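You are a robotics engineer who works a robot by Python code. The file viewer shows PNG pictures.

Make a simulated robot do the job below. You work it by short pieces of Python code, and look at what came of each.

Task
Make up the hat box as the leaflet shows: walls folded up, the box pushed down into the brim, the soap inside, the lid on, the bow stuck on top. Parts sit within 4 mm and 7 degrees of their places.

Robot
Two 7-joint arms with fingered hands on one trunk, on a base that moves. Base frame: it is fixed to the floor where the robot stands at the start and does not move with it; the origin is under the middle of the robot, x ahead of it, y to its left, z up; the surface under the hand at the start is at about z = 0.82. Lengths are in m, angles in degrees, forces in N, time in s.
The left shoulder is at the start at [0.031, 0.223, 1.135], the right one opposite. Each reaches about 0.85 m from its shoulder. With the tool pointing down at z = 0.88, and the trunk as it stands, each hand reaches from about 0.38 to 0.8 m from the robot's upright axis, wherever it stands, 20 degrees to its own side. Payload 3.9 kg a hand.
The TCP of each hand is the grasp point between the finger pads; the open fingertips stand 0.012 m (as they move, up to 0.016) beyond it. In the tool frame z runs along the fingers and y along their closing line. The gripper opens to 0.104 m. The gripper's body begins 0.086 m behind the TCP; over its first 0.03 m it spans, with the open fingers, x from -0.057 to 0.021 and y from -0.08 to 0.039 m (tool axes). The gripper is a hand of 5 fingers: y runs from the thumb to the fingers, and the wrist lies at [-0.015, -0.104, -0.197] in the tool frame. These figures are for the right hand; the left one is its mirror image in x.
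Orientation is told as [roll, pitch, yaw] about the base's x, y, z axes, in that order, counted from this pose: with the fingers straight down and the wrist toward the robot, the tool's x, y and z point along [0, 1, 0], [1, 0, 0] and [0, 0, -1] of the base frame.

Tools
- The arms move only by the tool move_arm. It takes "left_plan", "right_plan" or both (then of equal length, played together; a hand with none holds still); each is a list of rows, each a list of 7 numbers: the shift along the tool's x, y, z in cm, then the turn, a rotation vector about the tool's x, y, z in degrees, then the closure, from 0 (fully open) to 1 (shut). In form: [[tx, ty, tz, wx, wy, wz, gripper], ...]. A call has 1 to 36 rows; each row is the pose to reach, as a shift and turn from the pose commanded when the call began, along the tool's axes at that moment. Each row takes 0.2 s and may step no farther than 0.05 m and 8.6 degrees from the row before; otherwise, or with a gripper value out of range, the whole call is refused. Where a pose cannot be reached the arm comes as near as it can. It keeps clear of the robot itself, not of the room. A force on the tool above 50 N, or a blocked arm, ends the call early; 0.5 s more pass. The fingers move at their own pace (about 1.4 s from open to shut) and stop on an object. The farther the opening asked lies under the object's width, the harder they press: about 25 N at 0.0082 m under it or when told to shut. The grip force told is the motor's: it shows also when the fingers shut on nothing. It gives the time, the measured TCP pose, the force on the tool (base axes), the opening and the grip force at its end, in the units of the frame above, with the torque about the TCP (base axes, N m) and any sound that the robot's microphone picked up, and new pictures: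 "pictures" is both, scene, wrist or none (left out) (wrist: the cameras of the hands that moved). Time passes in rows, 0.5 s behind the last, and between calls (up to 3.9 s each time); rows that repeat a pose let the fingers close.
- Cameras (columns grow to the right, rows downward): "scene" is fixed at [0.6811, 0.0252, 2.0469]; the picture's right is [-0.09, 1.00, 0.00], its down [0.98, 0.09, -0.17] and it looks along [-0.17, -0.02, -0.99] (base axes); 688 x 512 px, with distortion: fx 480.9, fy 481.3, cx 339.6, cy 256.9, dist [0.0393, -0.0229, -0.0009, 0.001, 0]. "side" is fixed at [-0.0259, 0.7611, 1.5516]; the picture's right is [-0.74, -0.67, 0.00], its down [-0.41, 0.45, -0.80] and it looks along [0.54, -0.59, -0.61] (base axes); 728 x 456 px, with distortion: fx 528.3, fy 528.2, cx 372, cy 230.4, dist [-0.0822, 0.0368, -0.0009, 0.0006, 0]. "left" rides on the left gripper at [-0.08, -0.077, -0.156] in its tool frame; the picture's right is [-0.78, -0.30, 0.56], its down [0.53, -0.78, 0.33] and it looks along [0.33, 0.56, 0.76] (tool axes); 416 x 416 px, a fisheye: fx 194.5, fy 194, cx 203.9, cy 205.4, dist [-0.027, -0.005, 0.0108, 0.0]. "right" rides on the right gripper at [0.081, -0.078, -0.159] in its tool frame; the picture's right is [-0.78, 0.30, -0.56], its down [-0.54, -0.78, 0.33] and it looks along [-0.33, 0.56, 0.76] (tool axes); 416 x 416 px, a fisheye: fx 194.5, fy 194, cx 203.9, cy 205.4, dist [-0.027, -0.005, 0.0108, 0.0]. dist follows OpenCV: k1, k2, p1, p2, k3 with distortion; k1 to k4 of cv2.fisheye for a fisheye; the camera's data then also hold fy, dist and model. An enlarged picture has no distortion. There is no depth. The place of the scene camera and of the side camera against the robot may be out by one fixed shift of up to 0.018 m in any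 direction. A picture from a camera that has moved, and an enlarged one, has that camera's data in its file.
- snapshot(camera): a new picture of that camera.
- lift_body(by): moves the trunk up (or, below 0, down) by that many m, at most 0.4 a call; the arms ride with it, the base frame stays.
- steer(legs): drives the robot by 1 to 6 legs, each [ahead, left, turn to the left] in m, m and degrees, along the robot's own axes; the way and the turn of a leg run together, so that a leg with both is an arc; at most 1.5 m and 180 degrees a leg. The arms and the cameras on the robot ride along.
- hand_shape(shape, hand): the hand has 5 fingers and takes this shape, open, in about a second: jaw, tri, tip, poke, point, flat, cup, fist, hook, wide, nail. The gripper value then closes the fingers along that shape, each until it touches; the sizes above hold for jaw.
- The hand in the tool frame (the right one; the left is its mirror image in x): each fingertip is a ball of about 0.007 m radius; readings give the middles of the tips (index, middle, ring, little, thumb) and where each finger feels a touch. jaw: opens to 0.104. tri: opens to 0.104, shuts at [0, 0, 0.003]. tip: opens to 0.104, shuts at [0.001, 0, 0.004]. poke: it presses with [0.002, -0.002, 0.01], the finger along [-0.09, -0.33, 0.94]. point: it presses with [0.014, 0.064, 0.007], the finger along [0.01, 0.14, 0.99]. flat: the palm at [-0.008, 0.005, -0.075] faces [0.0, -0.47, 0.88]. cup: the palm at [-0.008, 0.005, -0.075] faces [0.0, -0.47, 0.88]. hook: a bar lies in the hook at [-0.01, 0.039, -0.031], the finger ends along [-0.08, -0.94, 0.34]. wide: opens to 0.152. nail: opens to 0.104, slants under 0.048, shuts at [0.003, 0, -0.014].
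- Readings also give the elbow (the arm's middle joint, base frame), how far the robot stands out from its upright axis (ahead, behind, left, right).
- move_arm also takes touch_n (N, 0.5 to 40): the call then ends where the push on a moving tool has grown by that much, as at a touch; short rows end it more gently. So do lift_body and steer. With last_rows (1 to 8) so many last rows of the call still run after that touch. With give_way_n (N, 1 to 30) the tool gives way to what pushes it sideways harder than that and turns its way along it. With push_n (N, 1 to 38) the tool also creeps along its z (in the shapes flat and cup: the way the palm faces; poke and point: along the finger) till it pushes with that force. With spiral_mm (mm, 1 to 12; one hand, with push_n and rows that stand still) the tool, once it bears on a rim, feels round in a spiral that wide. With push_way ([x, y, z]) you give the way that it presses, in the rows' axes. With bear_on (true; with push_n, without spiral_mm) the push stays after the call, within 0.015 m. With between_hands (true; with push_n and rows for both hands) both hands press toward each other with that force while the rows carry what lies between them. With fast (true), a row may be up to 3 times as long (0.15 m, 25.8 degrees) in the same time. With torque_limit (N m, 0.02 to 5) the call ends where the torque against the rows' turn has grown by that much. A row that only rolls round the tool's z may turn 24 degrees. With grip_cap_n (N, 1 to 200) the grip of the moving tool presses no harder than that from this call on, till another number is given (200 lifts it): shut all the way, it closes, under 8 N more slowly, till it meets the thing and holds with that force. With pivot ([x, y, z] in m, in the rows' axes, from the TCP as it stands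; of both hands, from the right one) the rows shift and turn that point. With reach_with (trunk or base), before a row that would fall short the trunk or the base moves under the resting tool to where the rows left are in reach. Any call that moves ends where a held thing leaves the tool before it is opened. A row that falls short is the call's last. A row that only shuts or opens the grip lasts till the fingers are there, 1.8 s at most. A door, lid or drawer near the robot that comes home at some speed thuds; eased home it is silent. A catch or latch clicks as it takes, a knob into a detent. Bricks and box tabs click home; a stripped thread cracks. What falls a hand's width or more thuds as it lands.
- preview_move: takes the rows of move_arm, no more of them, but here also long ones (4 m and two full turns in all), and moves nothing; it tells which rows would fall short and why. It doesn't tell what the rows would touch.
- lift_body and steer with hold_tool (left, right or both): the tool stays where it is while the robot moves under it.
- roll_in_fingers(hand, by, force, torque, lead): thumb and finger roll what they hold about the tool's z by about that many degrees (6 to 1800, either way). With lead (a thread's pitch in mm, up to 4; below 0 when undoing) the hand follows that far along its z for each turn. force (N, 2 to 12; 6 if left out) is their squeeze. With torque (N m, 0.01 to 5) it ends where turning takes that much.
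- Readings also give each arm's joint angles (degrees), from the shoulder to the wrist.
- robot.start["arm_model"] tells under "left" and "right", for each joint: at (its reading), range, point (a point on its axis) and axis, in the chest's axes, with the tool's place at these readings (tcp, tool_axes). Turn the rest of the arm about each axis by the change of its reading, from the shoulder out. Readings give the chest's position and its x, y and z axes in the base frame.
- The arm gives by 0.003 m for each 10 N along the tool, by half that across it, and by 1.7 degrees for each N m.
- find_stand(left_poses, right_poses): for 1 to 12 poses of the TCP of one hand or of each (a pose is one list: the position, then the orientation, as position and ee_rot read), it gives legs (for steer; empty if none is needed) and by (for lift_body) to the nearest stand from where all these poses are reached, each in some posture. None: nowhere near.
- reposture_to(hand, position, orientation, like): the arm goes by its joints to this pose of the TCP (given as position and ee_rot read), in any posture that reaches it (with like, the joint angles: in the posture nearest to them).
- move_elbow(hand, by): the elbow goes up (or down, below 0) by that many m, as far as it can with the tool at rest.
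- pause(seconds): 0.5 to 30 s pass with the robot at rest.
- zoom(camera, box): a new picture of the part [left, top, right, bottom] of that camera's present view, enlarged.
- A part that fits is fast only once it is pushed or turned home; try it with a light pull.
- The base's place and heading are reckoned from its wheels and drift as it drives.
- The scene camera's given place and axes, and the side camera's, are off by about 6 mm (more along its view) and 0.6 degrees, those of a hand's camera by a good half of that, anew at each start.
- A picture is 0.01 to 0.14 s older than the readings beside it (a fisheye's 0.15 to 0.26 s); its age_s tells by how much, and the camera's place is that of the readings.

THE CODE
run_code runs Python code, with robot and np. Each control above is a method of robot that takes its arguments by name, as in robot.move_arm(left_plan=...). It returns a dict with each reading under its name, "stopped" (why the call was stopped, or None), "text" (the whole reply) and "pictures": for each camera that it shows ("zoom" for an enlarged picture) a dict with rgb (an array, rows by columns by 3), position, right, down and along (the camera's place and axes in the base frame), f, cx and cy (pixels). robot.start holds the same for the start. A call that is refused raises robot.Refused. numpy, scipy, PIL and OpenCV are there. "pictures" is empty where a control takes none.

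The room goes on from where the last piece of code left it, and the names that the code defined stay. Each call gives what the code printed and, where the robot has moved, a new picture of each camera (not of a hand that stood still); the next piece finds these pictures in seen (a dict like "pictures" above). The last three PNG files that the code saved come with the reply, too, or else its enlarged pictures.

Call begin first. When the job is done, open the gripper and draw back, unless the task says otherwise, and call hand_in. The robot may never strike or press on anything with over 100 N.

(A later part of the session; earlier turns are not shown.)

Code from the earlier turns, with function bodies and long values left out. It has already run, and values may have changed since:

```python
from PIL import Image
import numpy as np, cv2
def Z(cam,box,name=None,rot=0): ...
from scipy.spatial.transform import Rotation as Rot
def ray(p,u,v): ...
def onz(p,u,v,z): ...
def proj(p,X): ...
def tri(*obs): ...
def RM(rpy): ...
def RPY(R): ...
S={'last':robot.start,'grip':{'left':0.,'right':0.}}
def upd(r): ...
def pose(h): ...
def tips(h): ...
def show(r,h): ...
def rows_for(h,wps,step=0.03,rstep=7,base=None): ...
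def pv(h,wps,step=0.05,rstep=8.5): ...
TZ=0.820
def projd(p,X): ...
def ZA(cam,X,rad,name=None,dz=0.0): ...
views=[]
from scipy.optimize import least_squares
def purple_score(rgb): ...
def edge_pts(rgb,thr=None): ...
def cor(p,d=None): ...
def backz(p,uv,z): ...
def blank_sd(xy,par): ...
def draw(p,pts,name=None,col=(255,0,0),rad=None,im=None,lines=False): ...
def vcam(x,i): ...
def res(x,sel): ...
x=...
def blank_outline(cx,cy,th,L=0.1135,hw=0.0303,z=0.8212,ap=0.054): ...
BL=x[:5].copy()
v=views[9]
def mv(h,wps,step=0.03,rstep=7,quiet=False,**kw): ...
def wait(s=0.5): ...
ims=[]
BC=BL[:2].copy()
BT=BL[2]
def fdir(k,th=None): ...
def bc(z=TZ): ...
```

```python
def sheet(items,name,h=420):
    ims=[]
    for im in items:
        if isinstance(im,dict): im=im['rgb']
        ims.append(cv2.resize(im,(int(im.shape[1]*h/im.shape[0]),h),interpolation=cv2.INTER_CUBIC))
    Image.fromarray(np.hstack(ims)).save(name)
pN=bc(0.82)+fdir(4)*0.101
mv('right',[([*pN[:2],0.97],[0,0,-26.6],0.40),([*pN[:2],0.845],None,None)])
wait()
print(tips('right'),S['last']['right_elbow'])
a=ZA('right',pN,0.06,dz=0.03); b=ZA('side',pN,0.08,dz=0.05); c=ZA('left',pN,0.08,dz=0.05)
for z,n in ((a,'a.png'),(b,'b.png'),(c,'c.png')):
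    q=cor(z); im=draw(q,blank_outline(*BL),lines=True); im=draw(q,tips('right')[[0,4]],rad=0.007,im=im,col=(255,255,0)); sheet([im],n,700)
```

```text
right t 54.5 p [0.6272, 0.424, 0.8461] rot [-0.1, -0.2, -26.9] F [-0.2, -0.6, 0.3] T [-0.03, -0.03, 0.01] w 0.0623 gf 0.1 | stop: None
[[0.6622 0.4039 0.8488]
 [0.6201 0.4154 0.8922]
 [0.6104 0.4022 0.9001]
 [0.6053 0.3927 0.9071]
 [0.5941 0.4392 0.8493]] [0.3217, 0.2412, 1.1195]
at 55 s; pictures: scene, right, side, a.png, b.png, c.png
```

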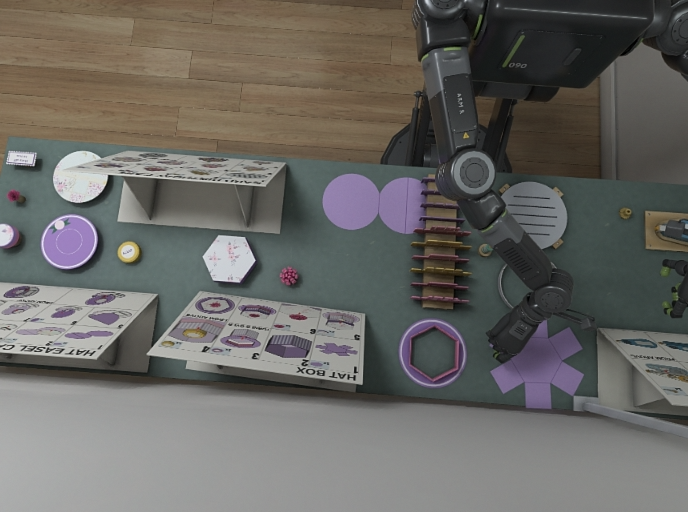

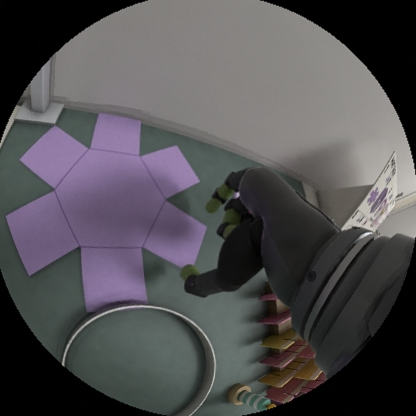

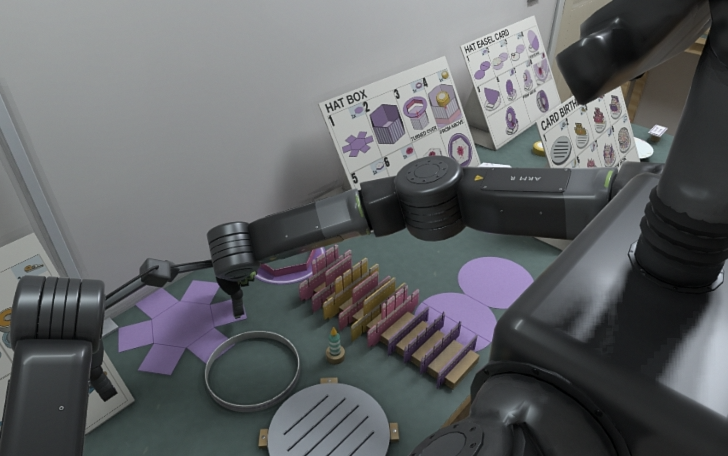

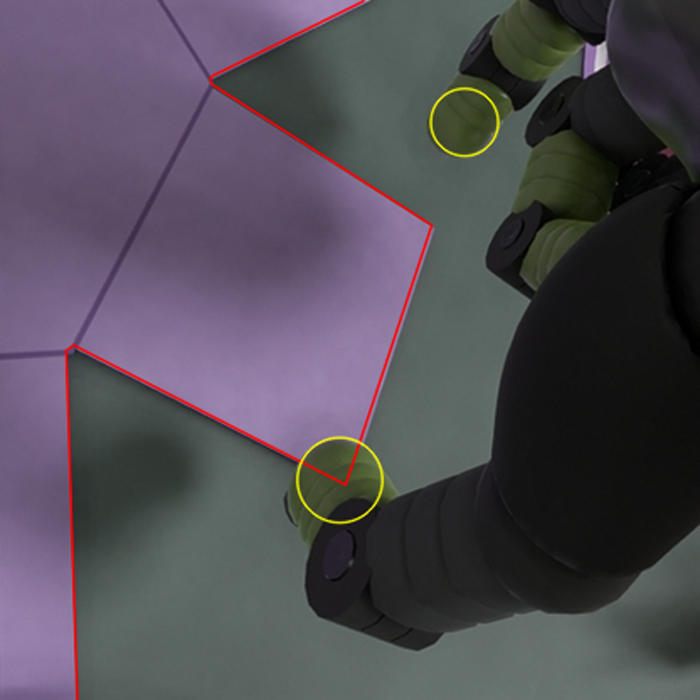

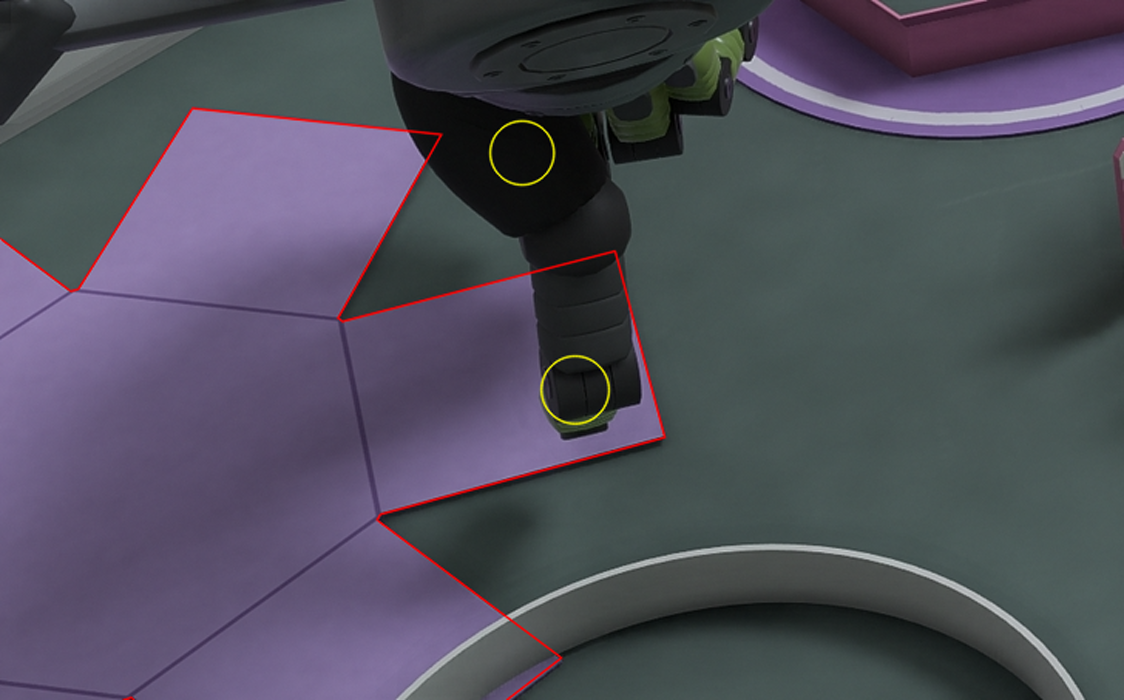

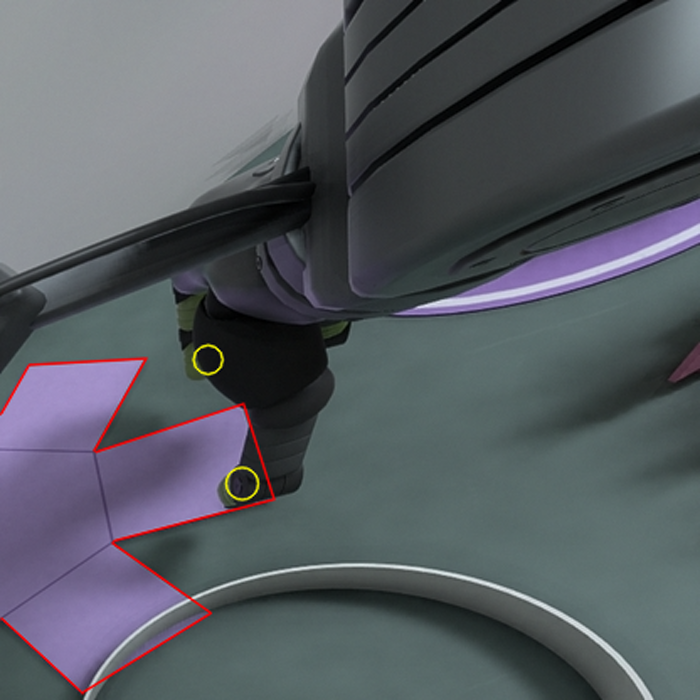

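```python
mv('right',[([*pN[:2],0.835],[0,0,-26.6],0.47,3)])
r=mv('right',[([*pN[:2],0.80],[0,0,-26.6],None)],step=0.002,touch_n=2.5)
print(tips('right')[[0,4]], r['right_fingertips'])
wait()
a=ZA('right',pN,0.055,dz=0.02); b=ZA('side',pN,0.06,dz=0.03)
sheet([a],'a.png',700); sheet([b],'b.png',600)
```

```text
right t 56.0 p [0.6252, 0.4184, 0.8366] rot [0.3, 0.0, -26.4] F [0.2, 0.3, -0.2] T [0.0, -0.02, 0.01] w 0.0583 gf 9.7 | stop: None
right t 58.6 p [0.6265, 0.4205, 0.8195] rot [0.3, 0.0, -26.4] F [0.3, 0.3, 1.4] T [0.0, 0.0, 0.02] w 0.0552 gf 0.1 | stop: stopped in row 11 (right hand): the force on the tool changed by as much as was asked; the commanded pose now lies on the row's line, as far along as the tool got
    right_touch [[0.0032, 0.0329, -0.0001], None, None, None, [-0.004, -0.0324, 0.0005]]
[[0.6573 0.4047 0.8291]
 [0.5948 0.4362 0.8298]] [[-0.0004, 0.0346, -0.0096], [-0.0088, -0.0034, -0.0477], [-0.0254, -0.007, -0.0554], [-0.0361, -0.0081, -0.0606], [0.0, -0.0354, -0.0103]]
at 59 s; pictures: scene, right, side, a.png, b.png
```

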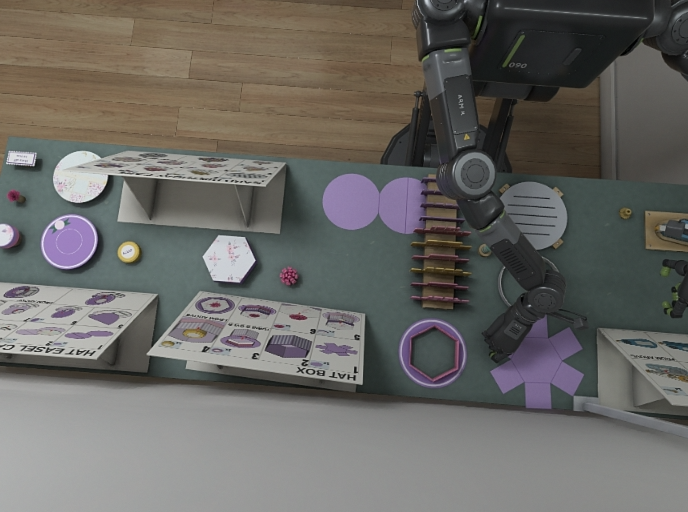

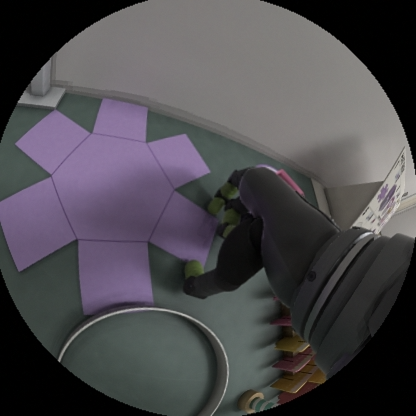

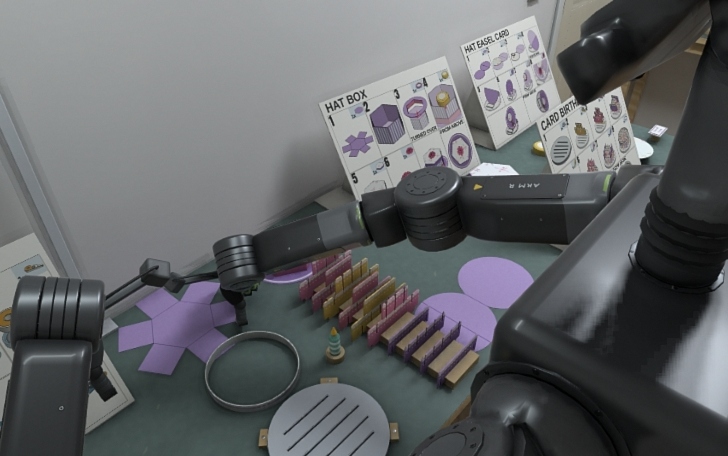

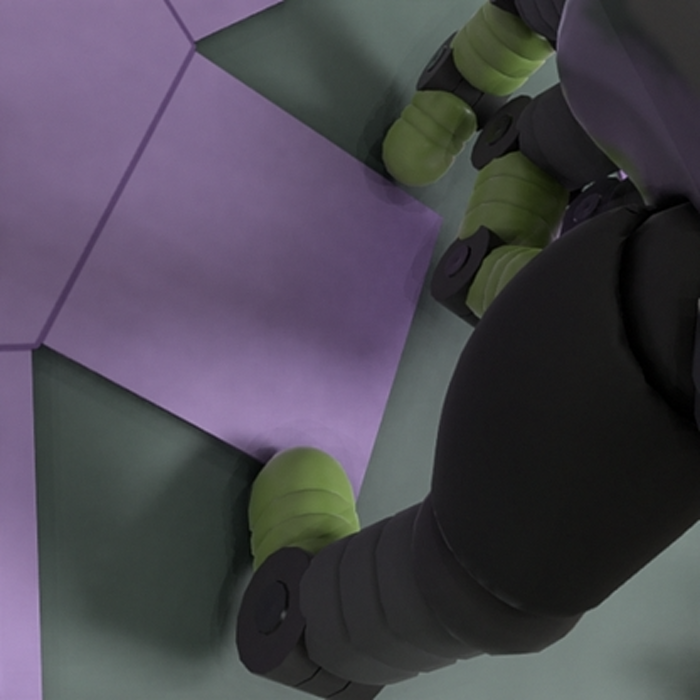

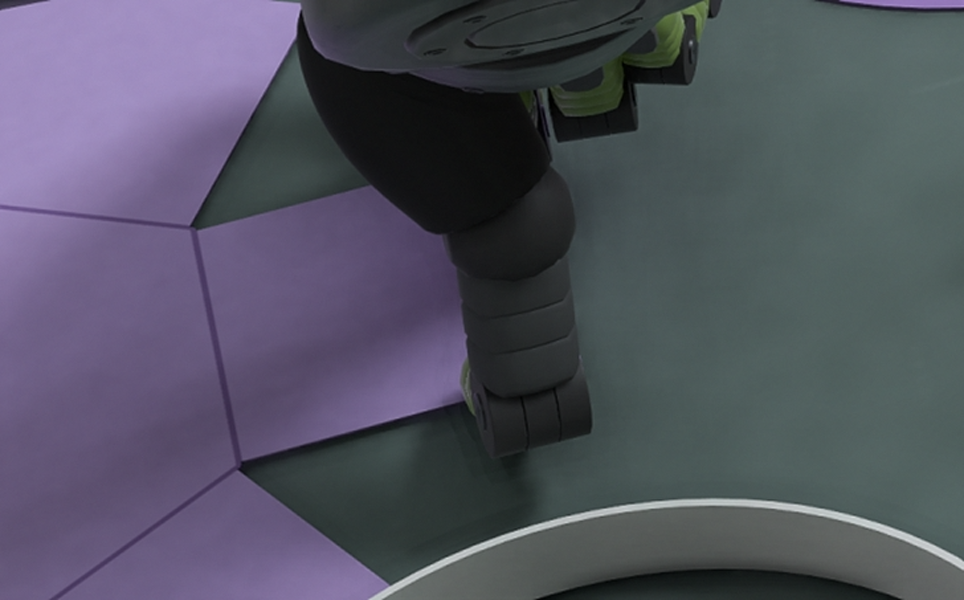

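```python
def hold_rows(g,n): return [[0,0,0,0,0,0,float(g)]]*n
def act(h,rows,**kw):
    r=upd(robot.move_arm(**{h+'_plan':rows},**kw)); S['grip'][h]=rows[-1][6]; show(r,h); return r
r=act('right',hold_rows(0.47,4),push_n=3)
r=act('right',hold_rows(0.62,8),push_n=3,grip_cap_n=5)
print(r['right_fingertips'])
r=act('right',hold_rows(0.62,4),push_n=3)
print(r['right_fingertips'])
a=ZA('right',pN,0.055,dz=0.02); b=ZA('side',pN,0.06,dz=0.03)
sheet([a],'a.png',700); sheet([b],'b.png',600)
```

```text
right t 60.4 p [0.6262, 0.4202, 0.8193] rot [0.3, 0.1, -26.4] F [-0.7, 1.5, 3.5] T [0.03, 0.01, 0.0] w 0.0549 gf 0.1 | stop: None
    left_mean force [0.05, 0.01, -0.03]
    right_mean force [-0.58, -0.16, 2.83]
    right_touch [[0.0031, 0.0341, 0.001], None, None, None, [-0.0039, -0.0325, 0.0]]
right t 62.3 p [0.6265, 0.4205, 0.8149] rot [0.4, -0.1, -26.3] F [0.1, 0.2, 5.1] T [0.0, -0.02, -0.01] w 0.0404 gf 0.0 | stop: None
    left_mean force [-0.06, 0.01, -0.05]
    right_mean force [0.1, -0.11, 0.67]
    right_touch [[0.0051, 0.0235, -0.0068], None, None, None, [-0.0023, -0.0248, -0.0066]]
[[0.0003, 0.0268, -0.0134], [-0.0088, -0.0034, -0.0477], [-0.0254, -0.007, -0.0554], [-0.0365, -0.008, -0.0613], [0.0006, -0.0285, -0.015]]
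right t 63.5 p [0.6268, 0.4181, 0.8141] rot [0.3, -0.2, -26.4] F [0.1, -0.8, 3.3] T [-0.03, -0.03, -0.01] w 0.04 gf 0.0 | stop: None
    left_mean force [-0.18, 0.02, -0.14]
    right_mean force [0.42, -0.32, 3.68]
    right_touch [[0.0042, 0.0233, -0.0071], None, None, None, None]
[[0.0004, 0.0261, -0.0144], [-0.0088, -0.0034, -0.0477], [-0.0254, -0.007, -0.0554], [-0.0365, -0.008, -0.0613], [0.0006, -0.0285, -0.015]]
at 63 s; pictures: scene, right, side, a.png, b.png
```

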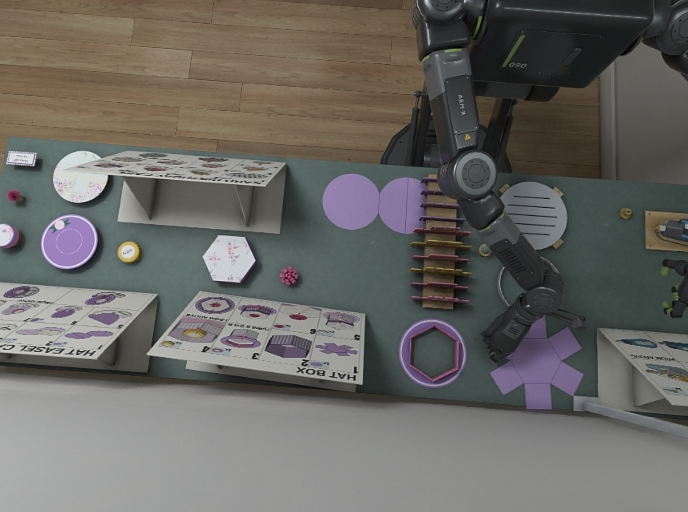

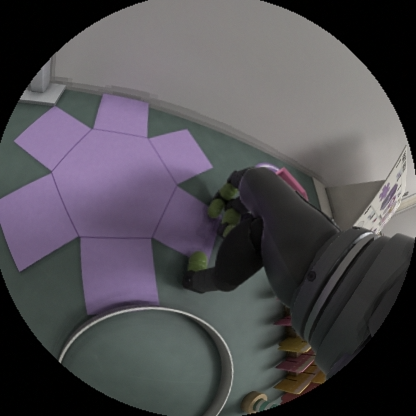

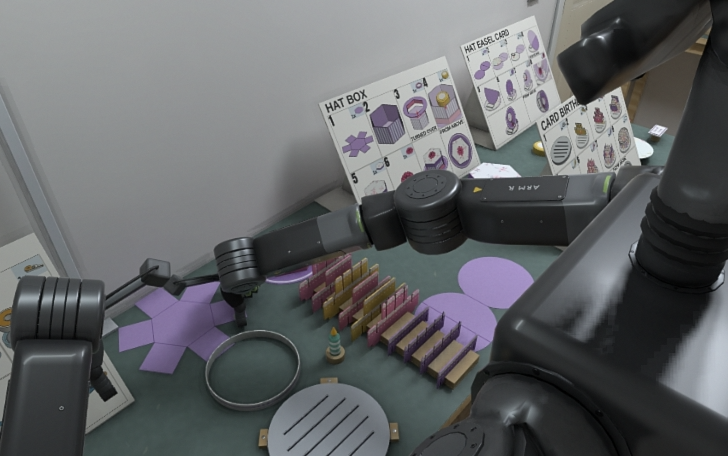

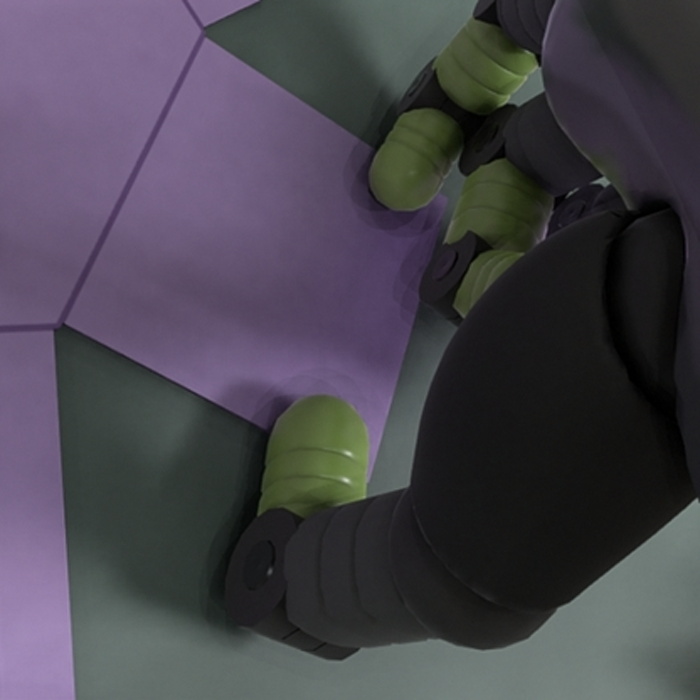

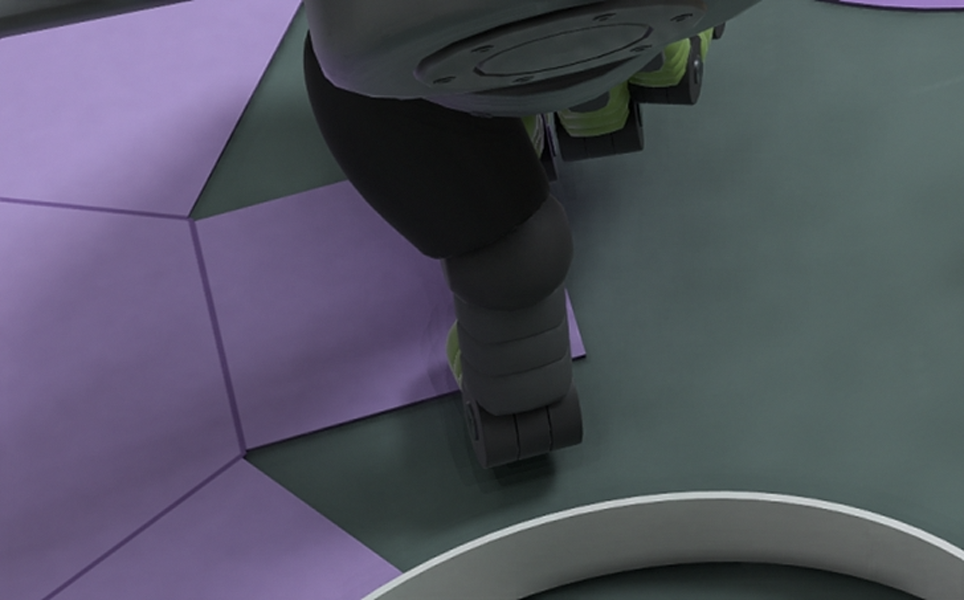

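```python
p,R=pose('right')
mv('right',[(p+[0,0,0.02],[0,0,-26.6],None,2),(p+[0,0,0.035],None,0.47,3)]); wait()
def fit_blank(cam,par,skip=(),name=None,rad=0.125):
    v=ZA(cam,[par[0],par[1],0.8212],rad); q=cor(v); pts=edge_pts(v['rgb']); xy=backz(q,pts,0.8212)[:,:2]
    x=np.array(par[:3],float)
    for tol in (0.012,0.006,0.003,0.0015):
        sd,k,u,vv=blank_sd(xy,np.r_[x,BL[3:5]]); s=(np.abs(sd)<tol)&(u>0.06)&~np.isin(k,skip)
        x=least_squares(lambda x:blank_sd(xy[s],np.r_[x,BL[3:5]])[0]/0.0005,x,loss='soft_l1',x_scale=1e-3).x
    if name: sheet([draw(q,blank_outline(*x),lines=True)],name,700)
    print('blank',cam,x[:2],np.degrees(x[2]),s.sum(),len(s))
    return x
x=fit_blank('right',[*BC,BT],name='a.png'); BC=x[:2]; BT=x[2]
```

```text
right t 64.9 p [0.6258, 0.4189, 0.8474] rot [0.0, 0.1, -26.9] F [0.5, -0.1, -0.1] T [0.04, 0.0, 0.03] w 0.0551 gf 0.0 | stop: None
blank right [0.6731 0.5081] 4.556703134506168 163 202
at 65 s; pictures: scene, right, side, a.png
```

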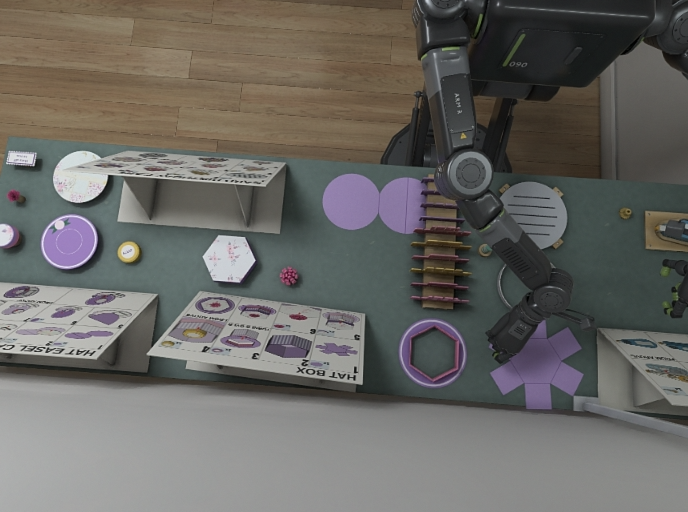

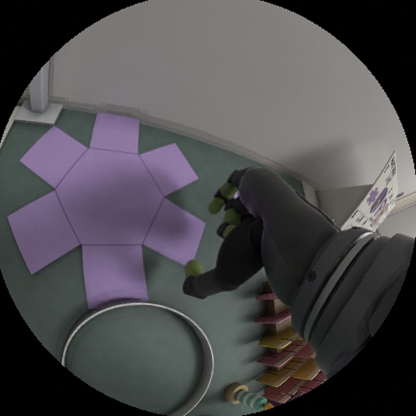

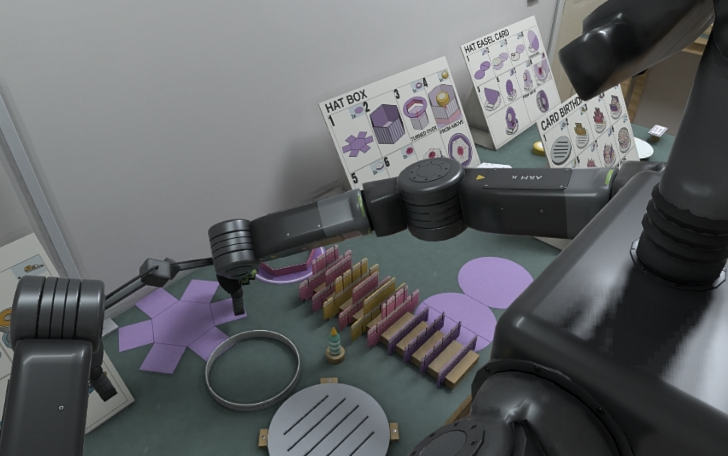

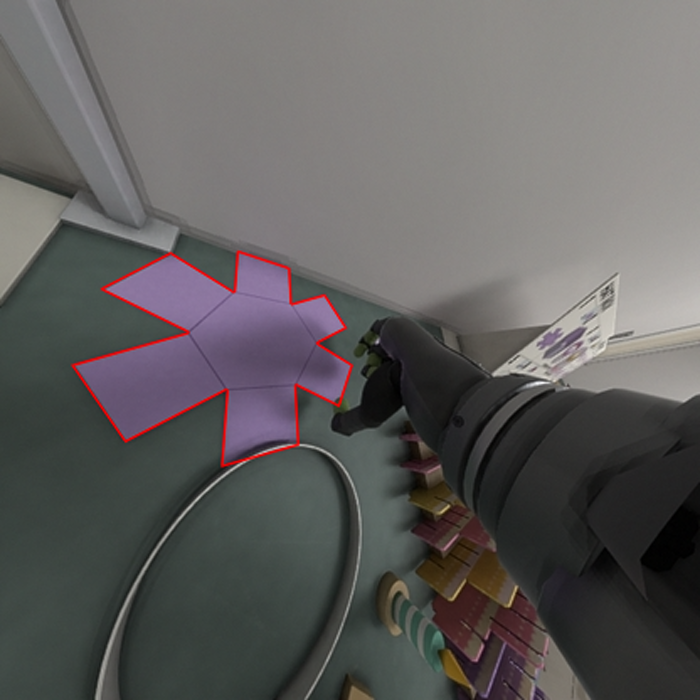

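```python
S['cmd']={h:pose(h) for h in ('left','right')}
def blendR(Ra,Rb,s): return Ra@Rot.from_rotvec(Rot.from_matrix(Ra.T@Rb).as_rotvec()*s).as_matrix()
def after(h,r,rows,kw):
    p0,Rb=S['cmd'][h]; pm,Rm=pose(h); F=np.array(r.get(h+'_mean force',r[h+'_ft_force']))
    pt=p0+Rb@np.array(rows[-1][:3])/100; Rt=Rb@Rot.from_rotvec(rows[-1][3:6],degrees=True).as_matrix()
    Ft=Rm.T@F; pest=pm-(Rm@(Ft*[0.00015,0.00015,0.0003]) if np.linalg.norm(F)>1.5 else 0)
    S['grip'][h]=rows[-1][6]
    if r['stopped'] is None and not any(k in kw for k in('push_n','give_way_n','pivot')) and np.linalg.norm(pest-pt)<0.006:
        s=0.25 if np.linalg.norm(F)<2 else 0.0
        S['cmd'][h]=(pt+s*(pest-pt),blendR(Rt,Rm,s))
    else:
        if r['stopped'] is None and not any(k in kw for k in('push_n','give_way_n','pivot')):
            print('  !! SHORT',h,pm-pt); print('\n'.join(l for l in r['text'].split('\n') if not l.split(':')[0] in r))
        S['cmd'][h]=(pest,Rm)
def act(h,rows,quiet=False,**kw):
    r=upd(robot.move_arm(**{h+'_plan':rows},**kw))
    if not quiet or r['stopped']: show(r,h)
    after(h,r,rows,kw); return r
def mv(h,wps,step=0.03,rstep=7,quiet=False,**kw):
    rows=rows_for(h,wps,step,rstep,base=S['cmd'][h]); assert len(rows)<=36,len(rows)
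    return act(h,rows,quiet,**kw)
def resync():
    for h in ('left','right'): S['cmd'][h]=pose(h)
def cmd(h): return S['cmd'][h][0].copy()
def rel(h,d,g=None,n=1,**kw): return mv(h,[(cmd(h)+np.array(d,float),None,g,n)],**kw)
def pv(h,wps,step=0.05,rstep=8.5):
    rows=rows_for(h,wps,step,rstep,base=S['cmd'][h])
    r=robot.preview_move(**{h+'_plan':rows}); print(r['text']); return r
pN=bc(0.82)+fdir(4)*0.101; yw=np.degrees(BT)-30
mv('right',[([*pN[:2],0.827],[0,0,yw],0.47,3)],grip_cap_n=10)
r=mv('right',[([*pN[:2],0.81],[0,0,yw],None)],step=0.002,touch_n=2.5)
print(tips('right')[[0,4]], pN)
r=rel('right',[0,0,-0.003],n=3); print(r['right_fingertips'])
r=rel('right',[0,0,-0.002],g=0.51,n=1); print(r['right_fingertips'])
a=ZA('right',pN,0.055,dz=0.02); b=ZA('side',pN,0.06,dz=0.03)
sheet([a],'a.png',700); sheet([b],'b.png',600)
```

```text
right t 66.3 p [0.6297, 0.4171, 0.828] rot [-0.4, 0.3, -25.4] F [-0.1, 1.0, -0.8] T [0.01, -0.01, 0.01] w 0.0549 gf 0.0 | stop: None
right t 68.1 p [0.6301, 0.4163, 0.82] rot [-0.3, 0.3, -25.4] F [0.5, -0.6, 1.8] T [-0.02, 0.0, 0.03] w 0.0549 gf 0.0 | stop: stopped in row 7 (right hand): the force on the tool changed by as much as was asked; the commanded pose now lies on the row's line, as far along as the tool got
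    right_touch [[0.0024, 0.0331, 0.0], None, None, None, [-0.0029, -0.0321, 0.0002]]
[[0.6619 0.4014 0.8287]
 [0.5983 0.4311 0.8286]] [0.6297 0.4169 0.82  ]
right t 69.0 p [0.6305, 0.4164, 0.8195] rot [-0.3, 0.3, -25.5] F [-1.9, -0.7, 6.1] T [0.05, 0.07, -0.03] w 0.0547 gf 0.0 | stop: None
    right_touch [[0.0041, 0.033, -0.0009], None, None, None, [-0.004, -0.0322, -0.0005]]
[[0.0001, 0.0351, -0.0089], [-0.0088, -0.0034, -0.0477], [-0.0254, -0.007, -0.0554], [-0.0365, -0.008, -0.0613], [0.0001, -0.0359, -0.0106]]
right t 69.6 p [0.6305, 0.4181, 0.8183] rot [-0.2, 0.2, -25.5] F [-0.1, -0.8, 5.2] T [-0.03, 0.02, 0.02] w 0.0533 gf 7.8 | stop: None
    right_touch [[-0.0027, 0.0295, -0.0036], None, None, None, [-0.0015, -0.0301, -0.004]]
[[0.0003, 0.0329, -0.011], [-0.0088, -0.0037, -0.0498], [-0.0253, -0.0075, -0.0577], [-0.0356, -0.0075, -0.0638], [0.0003, -0.0326, -0.011]]
at 70 s; pictures: scene, right, side, a.png, b.png
```

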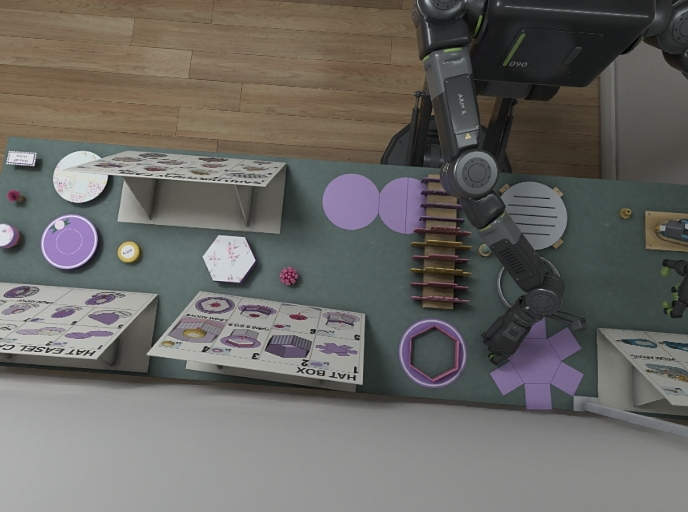

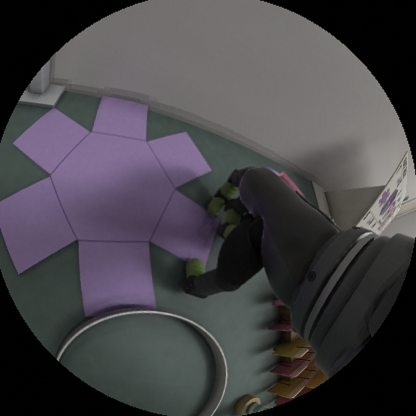

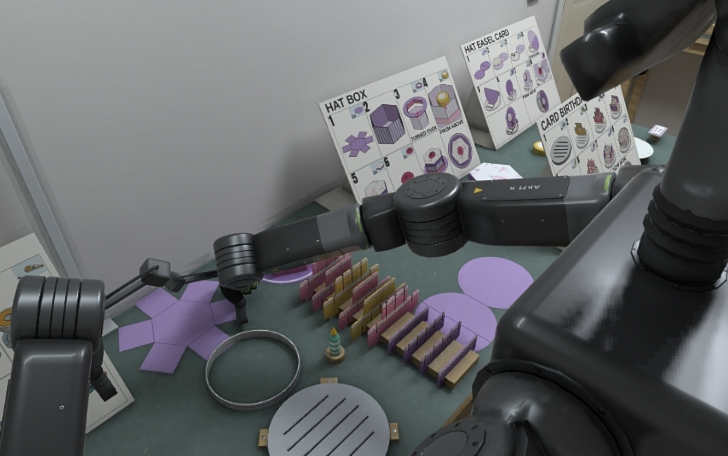

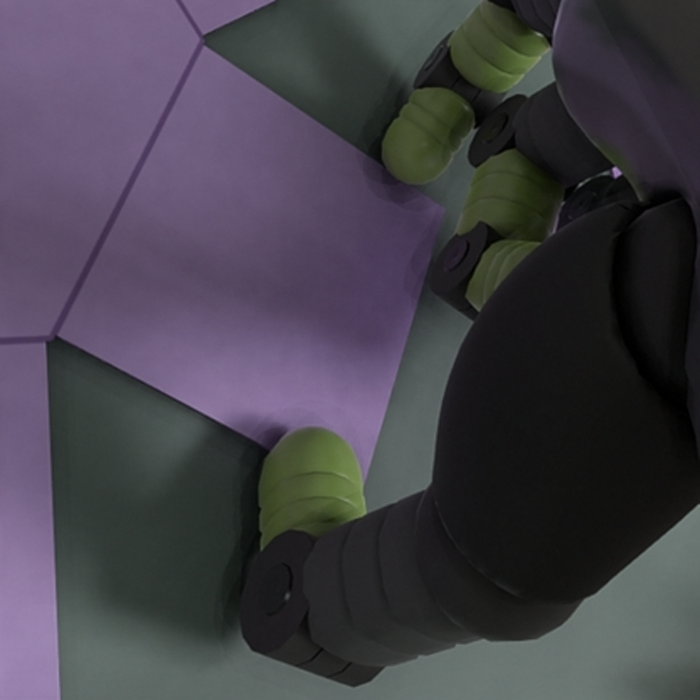

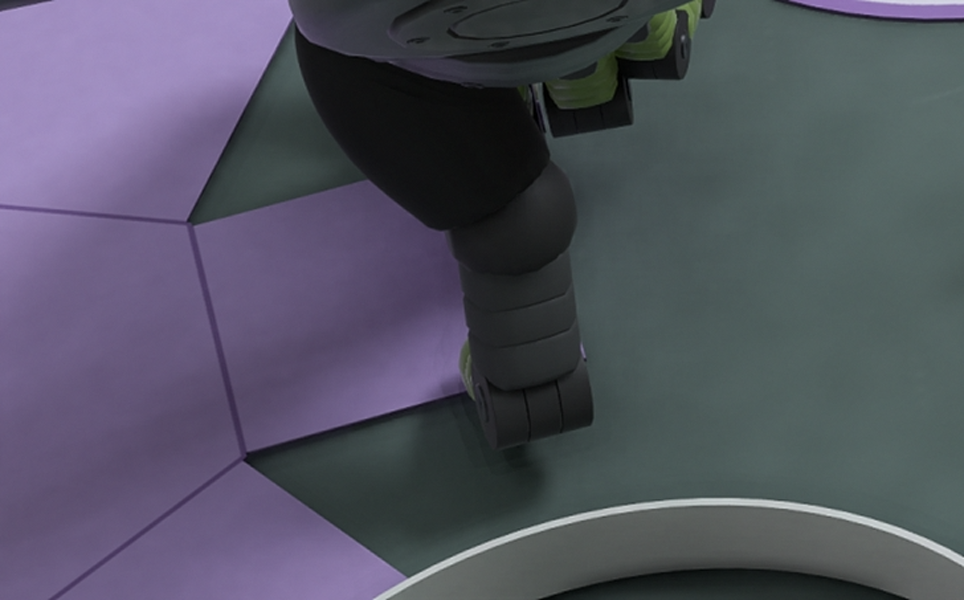

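```python
r=rel('right',[0,0,0],g=0.56,n=1); r=wait(); show(r,'right'); print(r['right_fingertips'])
p0=cmd('right'); zc=pose('right')[0][2]
def arc(k,p0,z0,rad,a):
    a=np.radians(a); q=p0+fdir(k)*(rad*np.cos(a)-rad); q[2]=z0+rad*np.sin(a); return q
r=mv('right',[(arc(4,p0,zc,0.047,a),None,None) for a in (0,4,8,14,20)]); print(r['right_fingertips'])
wait()
a=ZA('right',pN,0.055,dz=0.04); b=ZA('side',bc(),0.13,dz=0.03)
sheet([a],'a.png',700); sheet([b],'b.png',600)
```

```text
right t 70.3 p [0.6305, 0.4181, 0.8181] rot [-0.3, 0.2, -25.4] F [0.5, 0.0, 5.2] T [-0.03, 0.04, 0.01] w 0.053 gf 9.8 | stop: None
    left_mean force [0.06, -0.02, -0.13]
    right_mean force [-0.06, 0.14, 5.36]
    right_touch [[-0.0024, 0.0298, -0.0029], None, None, None, [-0.0015, -0.0298, -0.0029]]
right t 70.8 p [0.6305, 0.4181, 0.8181] rot [-0.3, 0.2, -25.4] F [-0.3, 0.9, 6.1] T [-0.01, 0.02, 0.0] w 0.053 gf 9.9 | stop: None
    left_mean force [0.22, 0.12, 0.17]
    right_mean force [0.35, 0.11, 5.26]
    right_touch [[-0.0026, 0.0304, -0.0026], None, None, None, [-0.0005, -0.0297, -0.0029]]
[[0.0003, 0.0329, -0.011], [-0.0092, -0.0033, -0.0581], [-0.0246, -0.0067, -0.0653], [-0.0366, -0.0063, -0.0705], [-0.0002, -0.0335, -0.0111]]
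right t 71.9 p [0.6296, 0.4169, 0.82] rot [-0.6, 0.4, -25.6] F [0.3, 0.2, -0.3] T [-0.01, 0.01, 0.02] w 0.0443 gf 0.1 | stop: stopped in row 4 (right hand): the held thing left the tool; the commanded pose is now the measured one
[[0.0011, 0.0307, -0.0139], [-0.0087, -0.0043, -0.0485], [-0.0246, -0.0072, -0.0568], [-0.0364, -0.0072, -0.0639], [0.0008, -0.0311, -0.0142]]
at 72 s; pictures: scene, right, side, a.png, b.png
```

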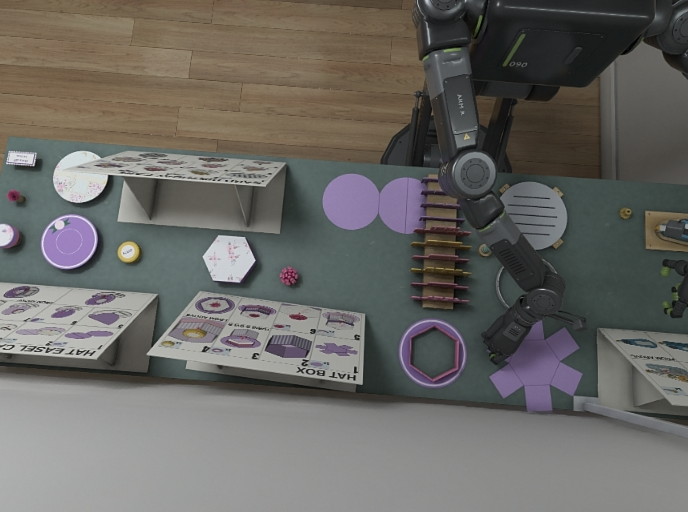

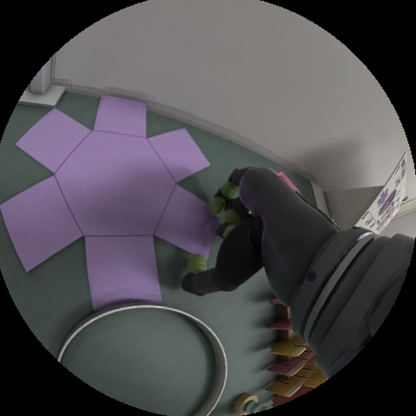

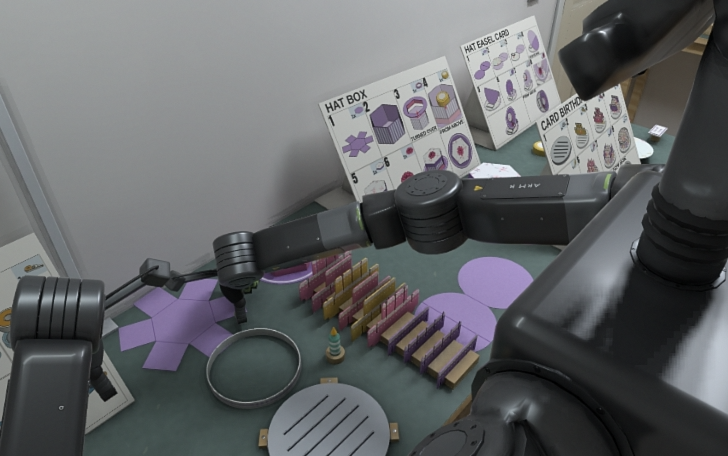

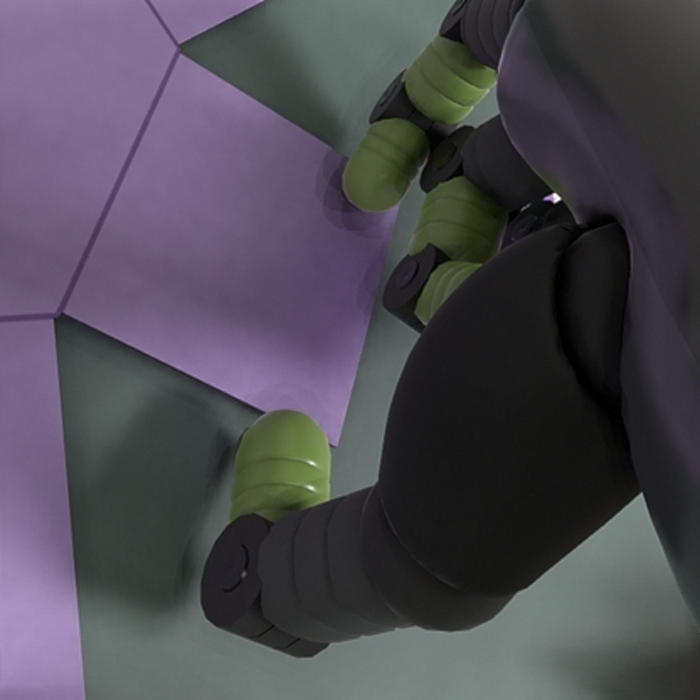

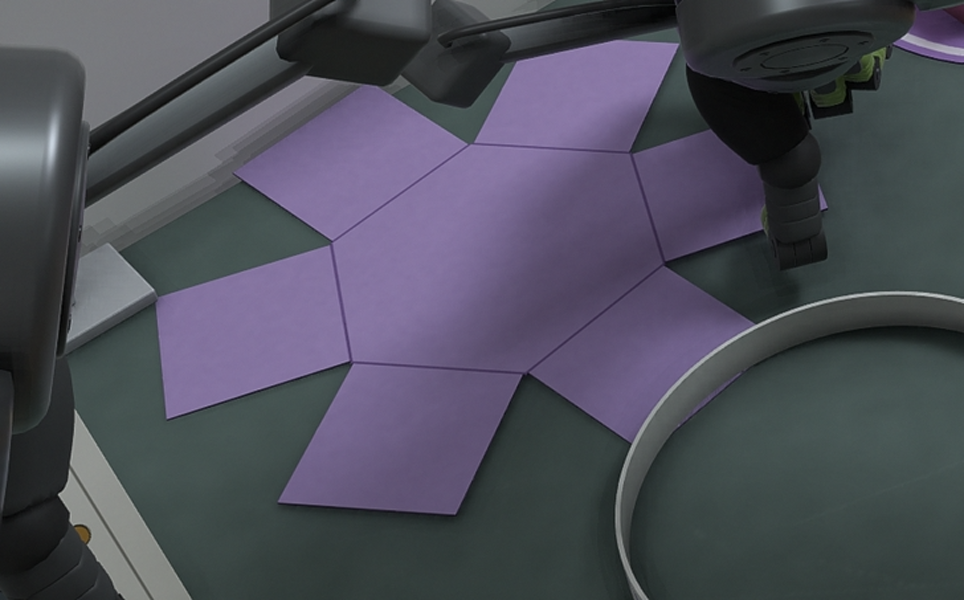

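```python
mv('right',[(cmd('right')+[0,0,0.04],[0,0,yw],0.47,3)]); wait()
x=fit_blank('right',[*BC,BT]); BC=x[:2]; BT=x[2]
mv('right',[([0.60,0.36,0.98],[0,0,-10],None),([0.55,0.22,1.05],[0,0,0],None)])
# left hand: tool x along the side camera's line of sight as far as can be
pv('left',[([0.42,0.52,1.12],[0,0,0],None),([0.42,0.52,1.12],[0,0,50],None)])
pv('left',[([0.42,0.52,1.12],[0,0,0],None),([0.42,0.52,1.12],[-30,0,55],None)])
```

```text
right t 73.7 p [0.6302, 0.4161, 0.8619] rot [0.2, -0.2, -25.4] F [-0.1, -0.9, -0.2] T [0.0, -0.04, -0.04] w 0.0547 gf 0.0 | stop: None
blank right [0.677 0.505] 7.417668595443536 152 187
right t 77.5 p [0.5501, 0.2199, 1.0492] rot [-0.1, 0.0, 0.0] F [0.2, 0.3, 0.0] T [-0.01, 0.0, 0.0] w 0.0547 gf 0.0 | stop: None
every row is in reach
left fingertips at the last pose, as now bent (base frame): [[0.442, 0.545, 1.131], [0.411, 0.523, 1.167], [0.397, 0.531, 1.176], [0.387, 0.536, 1.182], [0.399, 0.493, 1.132]]
every row is in reach
left fingertips at the last pose, as now bent (base frame): [[0.435, 0.55, 1.13], [0.393, 0.535, 1.156], [0.376, 0.543, 1.156], [0.364, 0.548, 1.156], [0.397, 0.495, 1.131]]
at 77 s; pictures: scene, right, side, 167_zoom.png
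```

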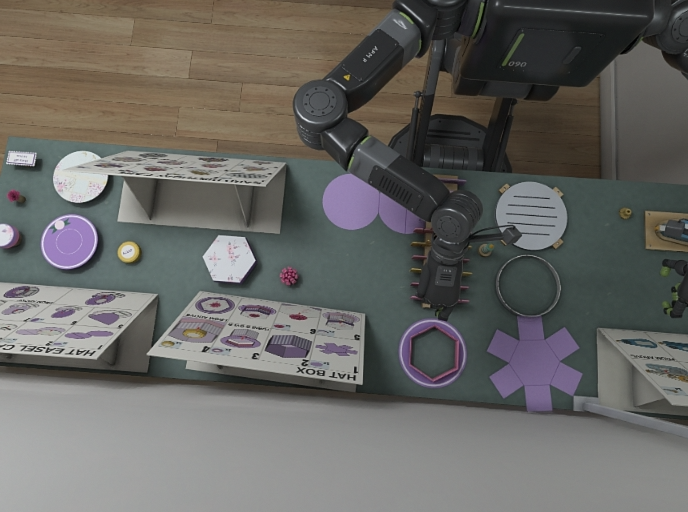

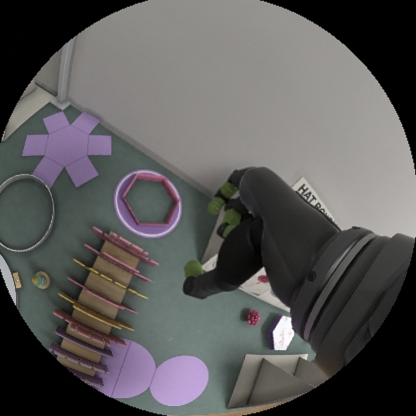

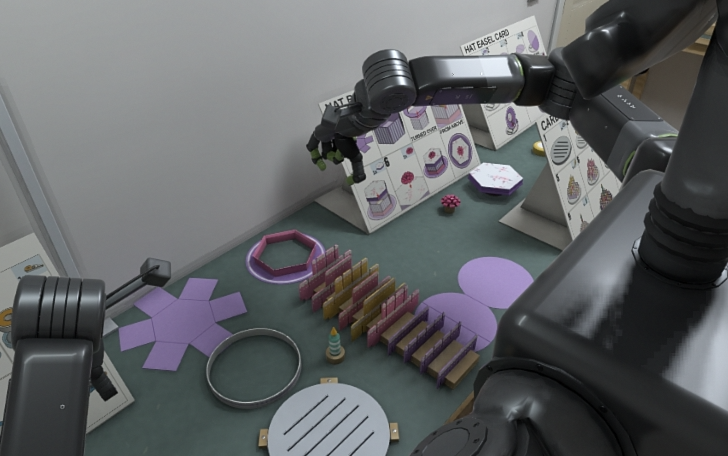

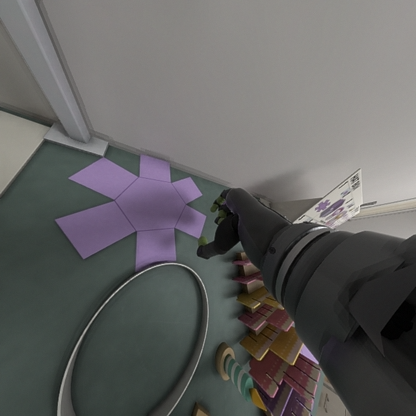

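```python
mv('right',[([0.48,0.18,1.17],[0,0,0],0.6)]); print(S['last']['right_joint angles'])
j=list(S['last']['right_joint angles']); like=j[:4]+[j[4]+180,-j[5],j[6]+180]
try:
    r=upd(robot.reposture_to(hand='right',position=[0.48,0.18,1.17],orientation=[0,0,0],like=like)); print(r['text']); resync()
except robot.Refused as e: print('refused',e)
```

```text
right t 79.0 p [0.4774, 0.1776, 1.1714] rot [-0.1, -0.1, 0.0] F [-0.4, 0.1, -0.1] T [0.0, 0.01, -0.01] w 0.0416 gf 0.1 | stop: None
[108.2, 50.6, -79.3, 109.9, -103.6, 89.5, -121.9]
t: 84.4
left_position: [0.4999, 0.7008, 1.0007]
left_ee_rot: [0.1, -0.3, 0.4]
left_ft_force: [-0.7, 0.1, -0.4]
left_ft_torque: [-0.01, -0.02, 0.0]
left_grip_width: 0.0522
left_finger_force: 0.1
left_shape: nail
left_fingertips: [[0.0003, 0.0322, -0.0112], [0.0092, -0.0038, -0.0468], [0.025, -0.0073, -0.0568], [0.0358, -0.0086, -0.0616], [-0.0012, -0.0341, -0.0121]]
left_joint angles: [46.9, 56.8, -32.5, 110.5, 51.0, -83.7, 35.3]
left_elbow: [0.1612, 0.873, 1.0808]
right_position: [0.48, 0.1804, 1.1713]
right_ee_rot: [0.0, 0.1, 0.2]
right_ft_force: [0.2, -0.3, 0.1]
right_ft_torque: [0.01, -0.05, -0.04]
right_grip_width: 0.0419
right_finger_force: 0.1
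right_shape: nail
right_fingertips: [[0.0002, 0.0282, -0.0147], [-0.0092, -0.0044, -0.0473], [-0.0246, -0.0067, -0.0546], [-0.0361, -0.0079, -0.0626], [0.0012, -0.0282, -0.0146]]
right_joint angles: [104.8, 49.8, -75.2, 109.4, 74.9, -91.5, 57.2]
right_elbow: [0.233, -0.0775, 1.259]
trunk travel left (down, up): [-0.314, 0.077]
robot x, y, heading: [-0.002, 0.3827, -0.0]
stands out: [0.568, 0.358, 0.572, 0.532]
chest position: [-0.0238, 0.3824, 1.2013]
chest axes: [[0.9997, -0.0023, -0.0236], [0.0023, 1.0, -0.0005], [0.0236, 0.0004, 0.9997]]
at 84 s; pictures: scene, right, side
```

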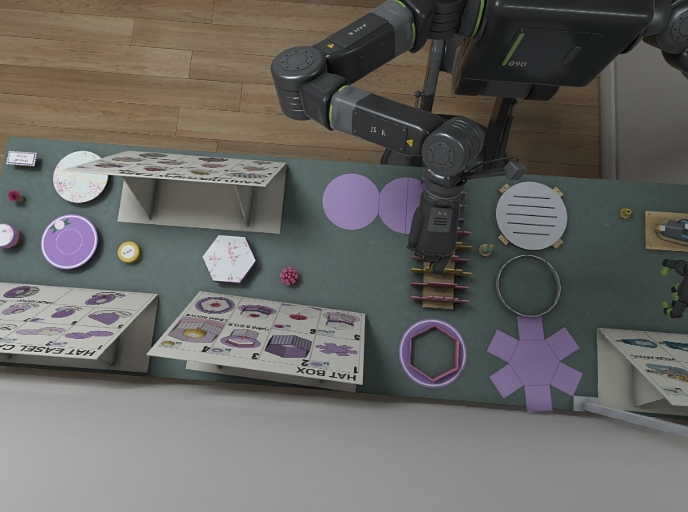

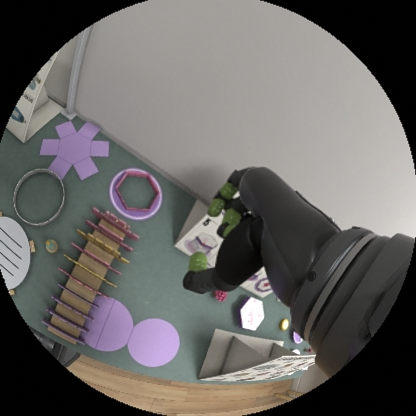

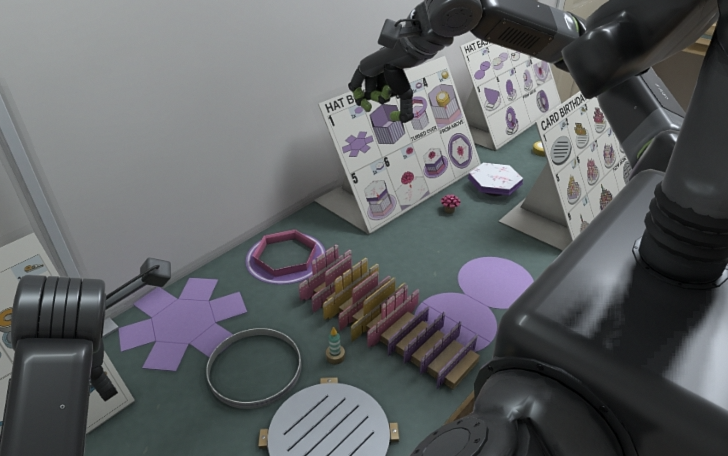

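```python
P1=np.array([0.48,0.40,1.20]); d=np.array([-0.0259,0.7611,1.53])-P1; d/=np.linalg.norm(d)
yaw=np.degrees(np.arctan2(-d[0],d[1])); roll=np.degrees(np.arcsin(d[2])); print(roll,yaw)
r=mv('right',[(P1,[roll,0,yaw],0.6)]); wait()
def side_tip():
    t=tips('right'); z=ZA('side',(t[0]+t[4])/2-[0,0,0.015],0.055,dz=0.035); q=cor(z)
    p,R=pose('right')
    im=draw(q,t[[0,4]],rad=0.007,col=(255,255,0)); im=draw(q,[p+R@[0,-0.05,-0.0066],p+R@[0,0.05,-0.0066]],im=im,lines=True)
    return im
sheet([side_tip()],'a.png',800)
mv('right',[(None,None,0.5,1)]); wait(); sheet([side_tip()],'b.png',800)
mv('right',[(None,None,0.85,2)]); wait(); sheet([side_tip()],'c.png',800)
```

```text
27.96509528721269 54.48161082911252
right t 86.8 p [0.4789, 0.3978, 1.2001] rot [27.8, -0.1, 54.3] F [-1.0, 1.0, 0.6] T [-0.01, -0.02, 0.0] w 0.0419 gf 0.0 | stop: None
right t 87.9 p [0.4802, 0.3982, 1.1991] rot [27.8, -0.1, 54.2] F [0.8, -0.2, -0.2] T [-0.01, -0.01, 0.01] w 0.052 gf 0.1 | stop: None
    left_mean force [-0.01, -0.28, -0.45]
    right_mean force [0.28, -0.21, 0.11]
right t 91.1 p [0.4802, 0.3982, 1.1991] rot [27.8, -0.1, 54.2] F [0.0, 0.7, -0.3] T [-0.03, 0.02, -0.02] w 0.0162 gf 0.0 | stop: None
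    left_mean force [-0.1, 0.24, -0.06]
    right_mean force [0.1, 0.16, 0.08]
at 92 s; pictures: scene, right, side, a.png, b.png, c.png
```

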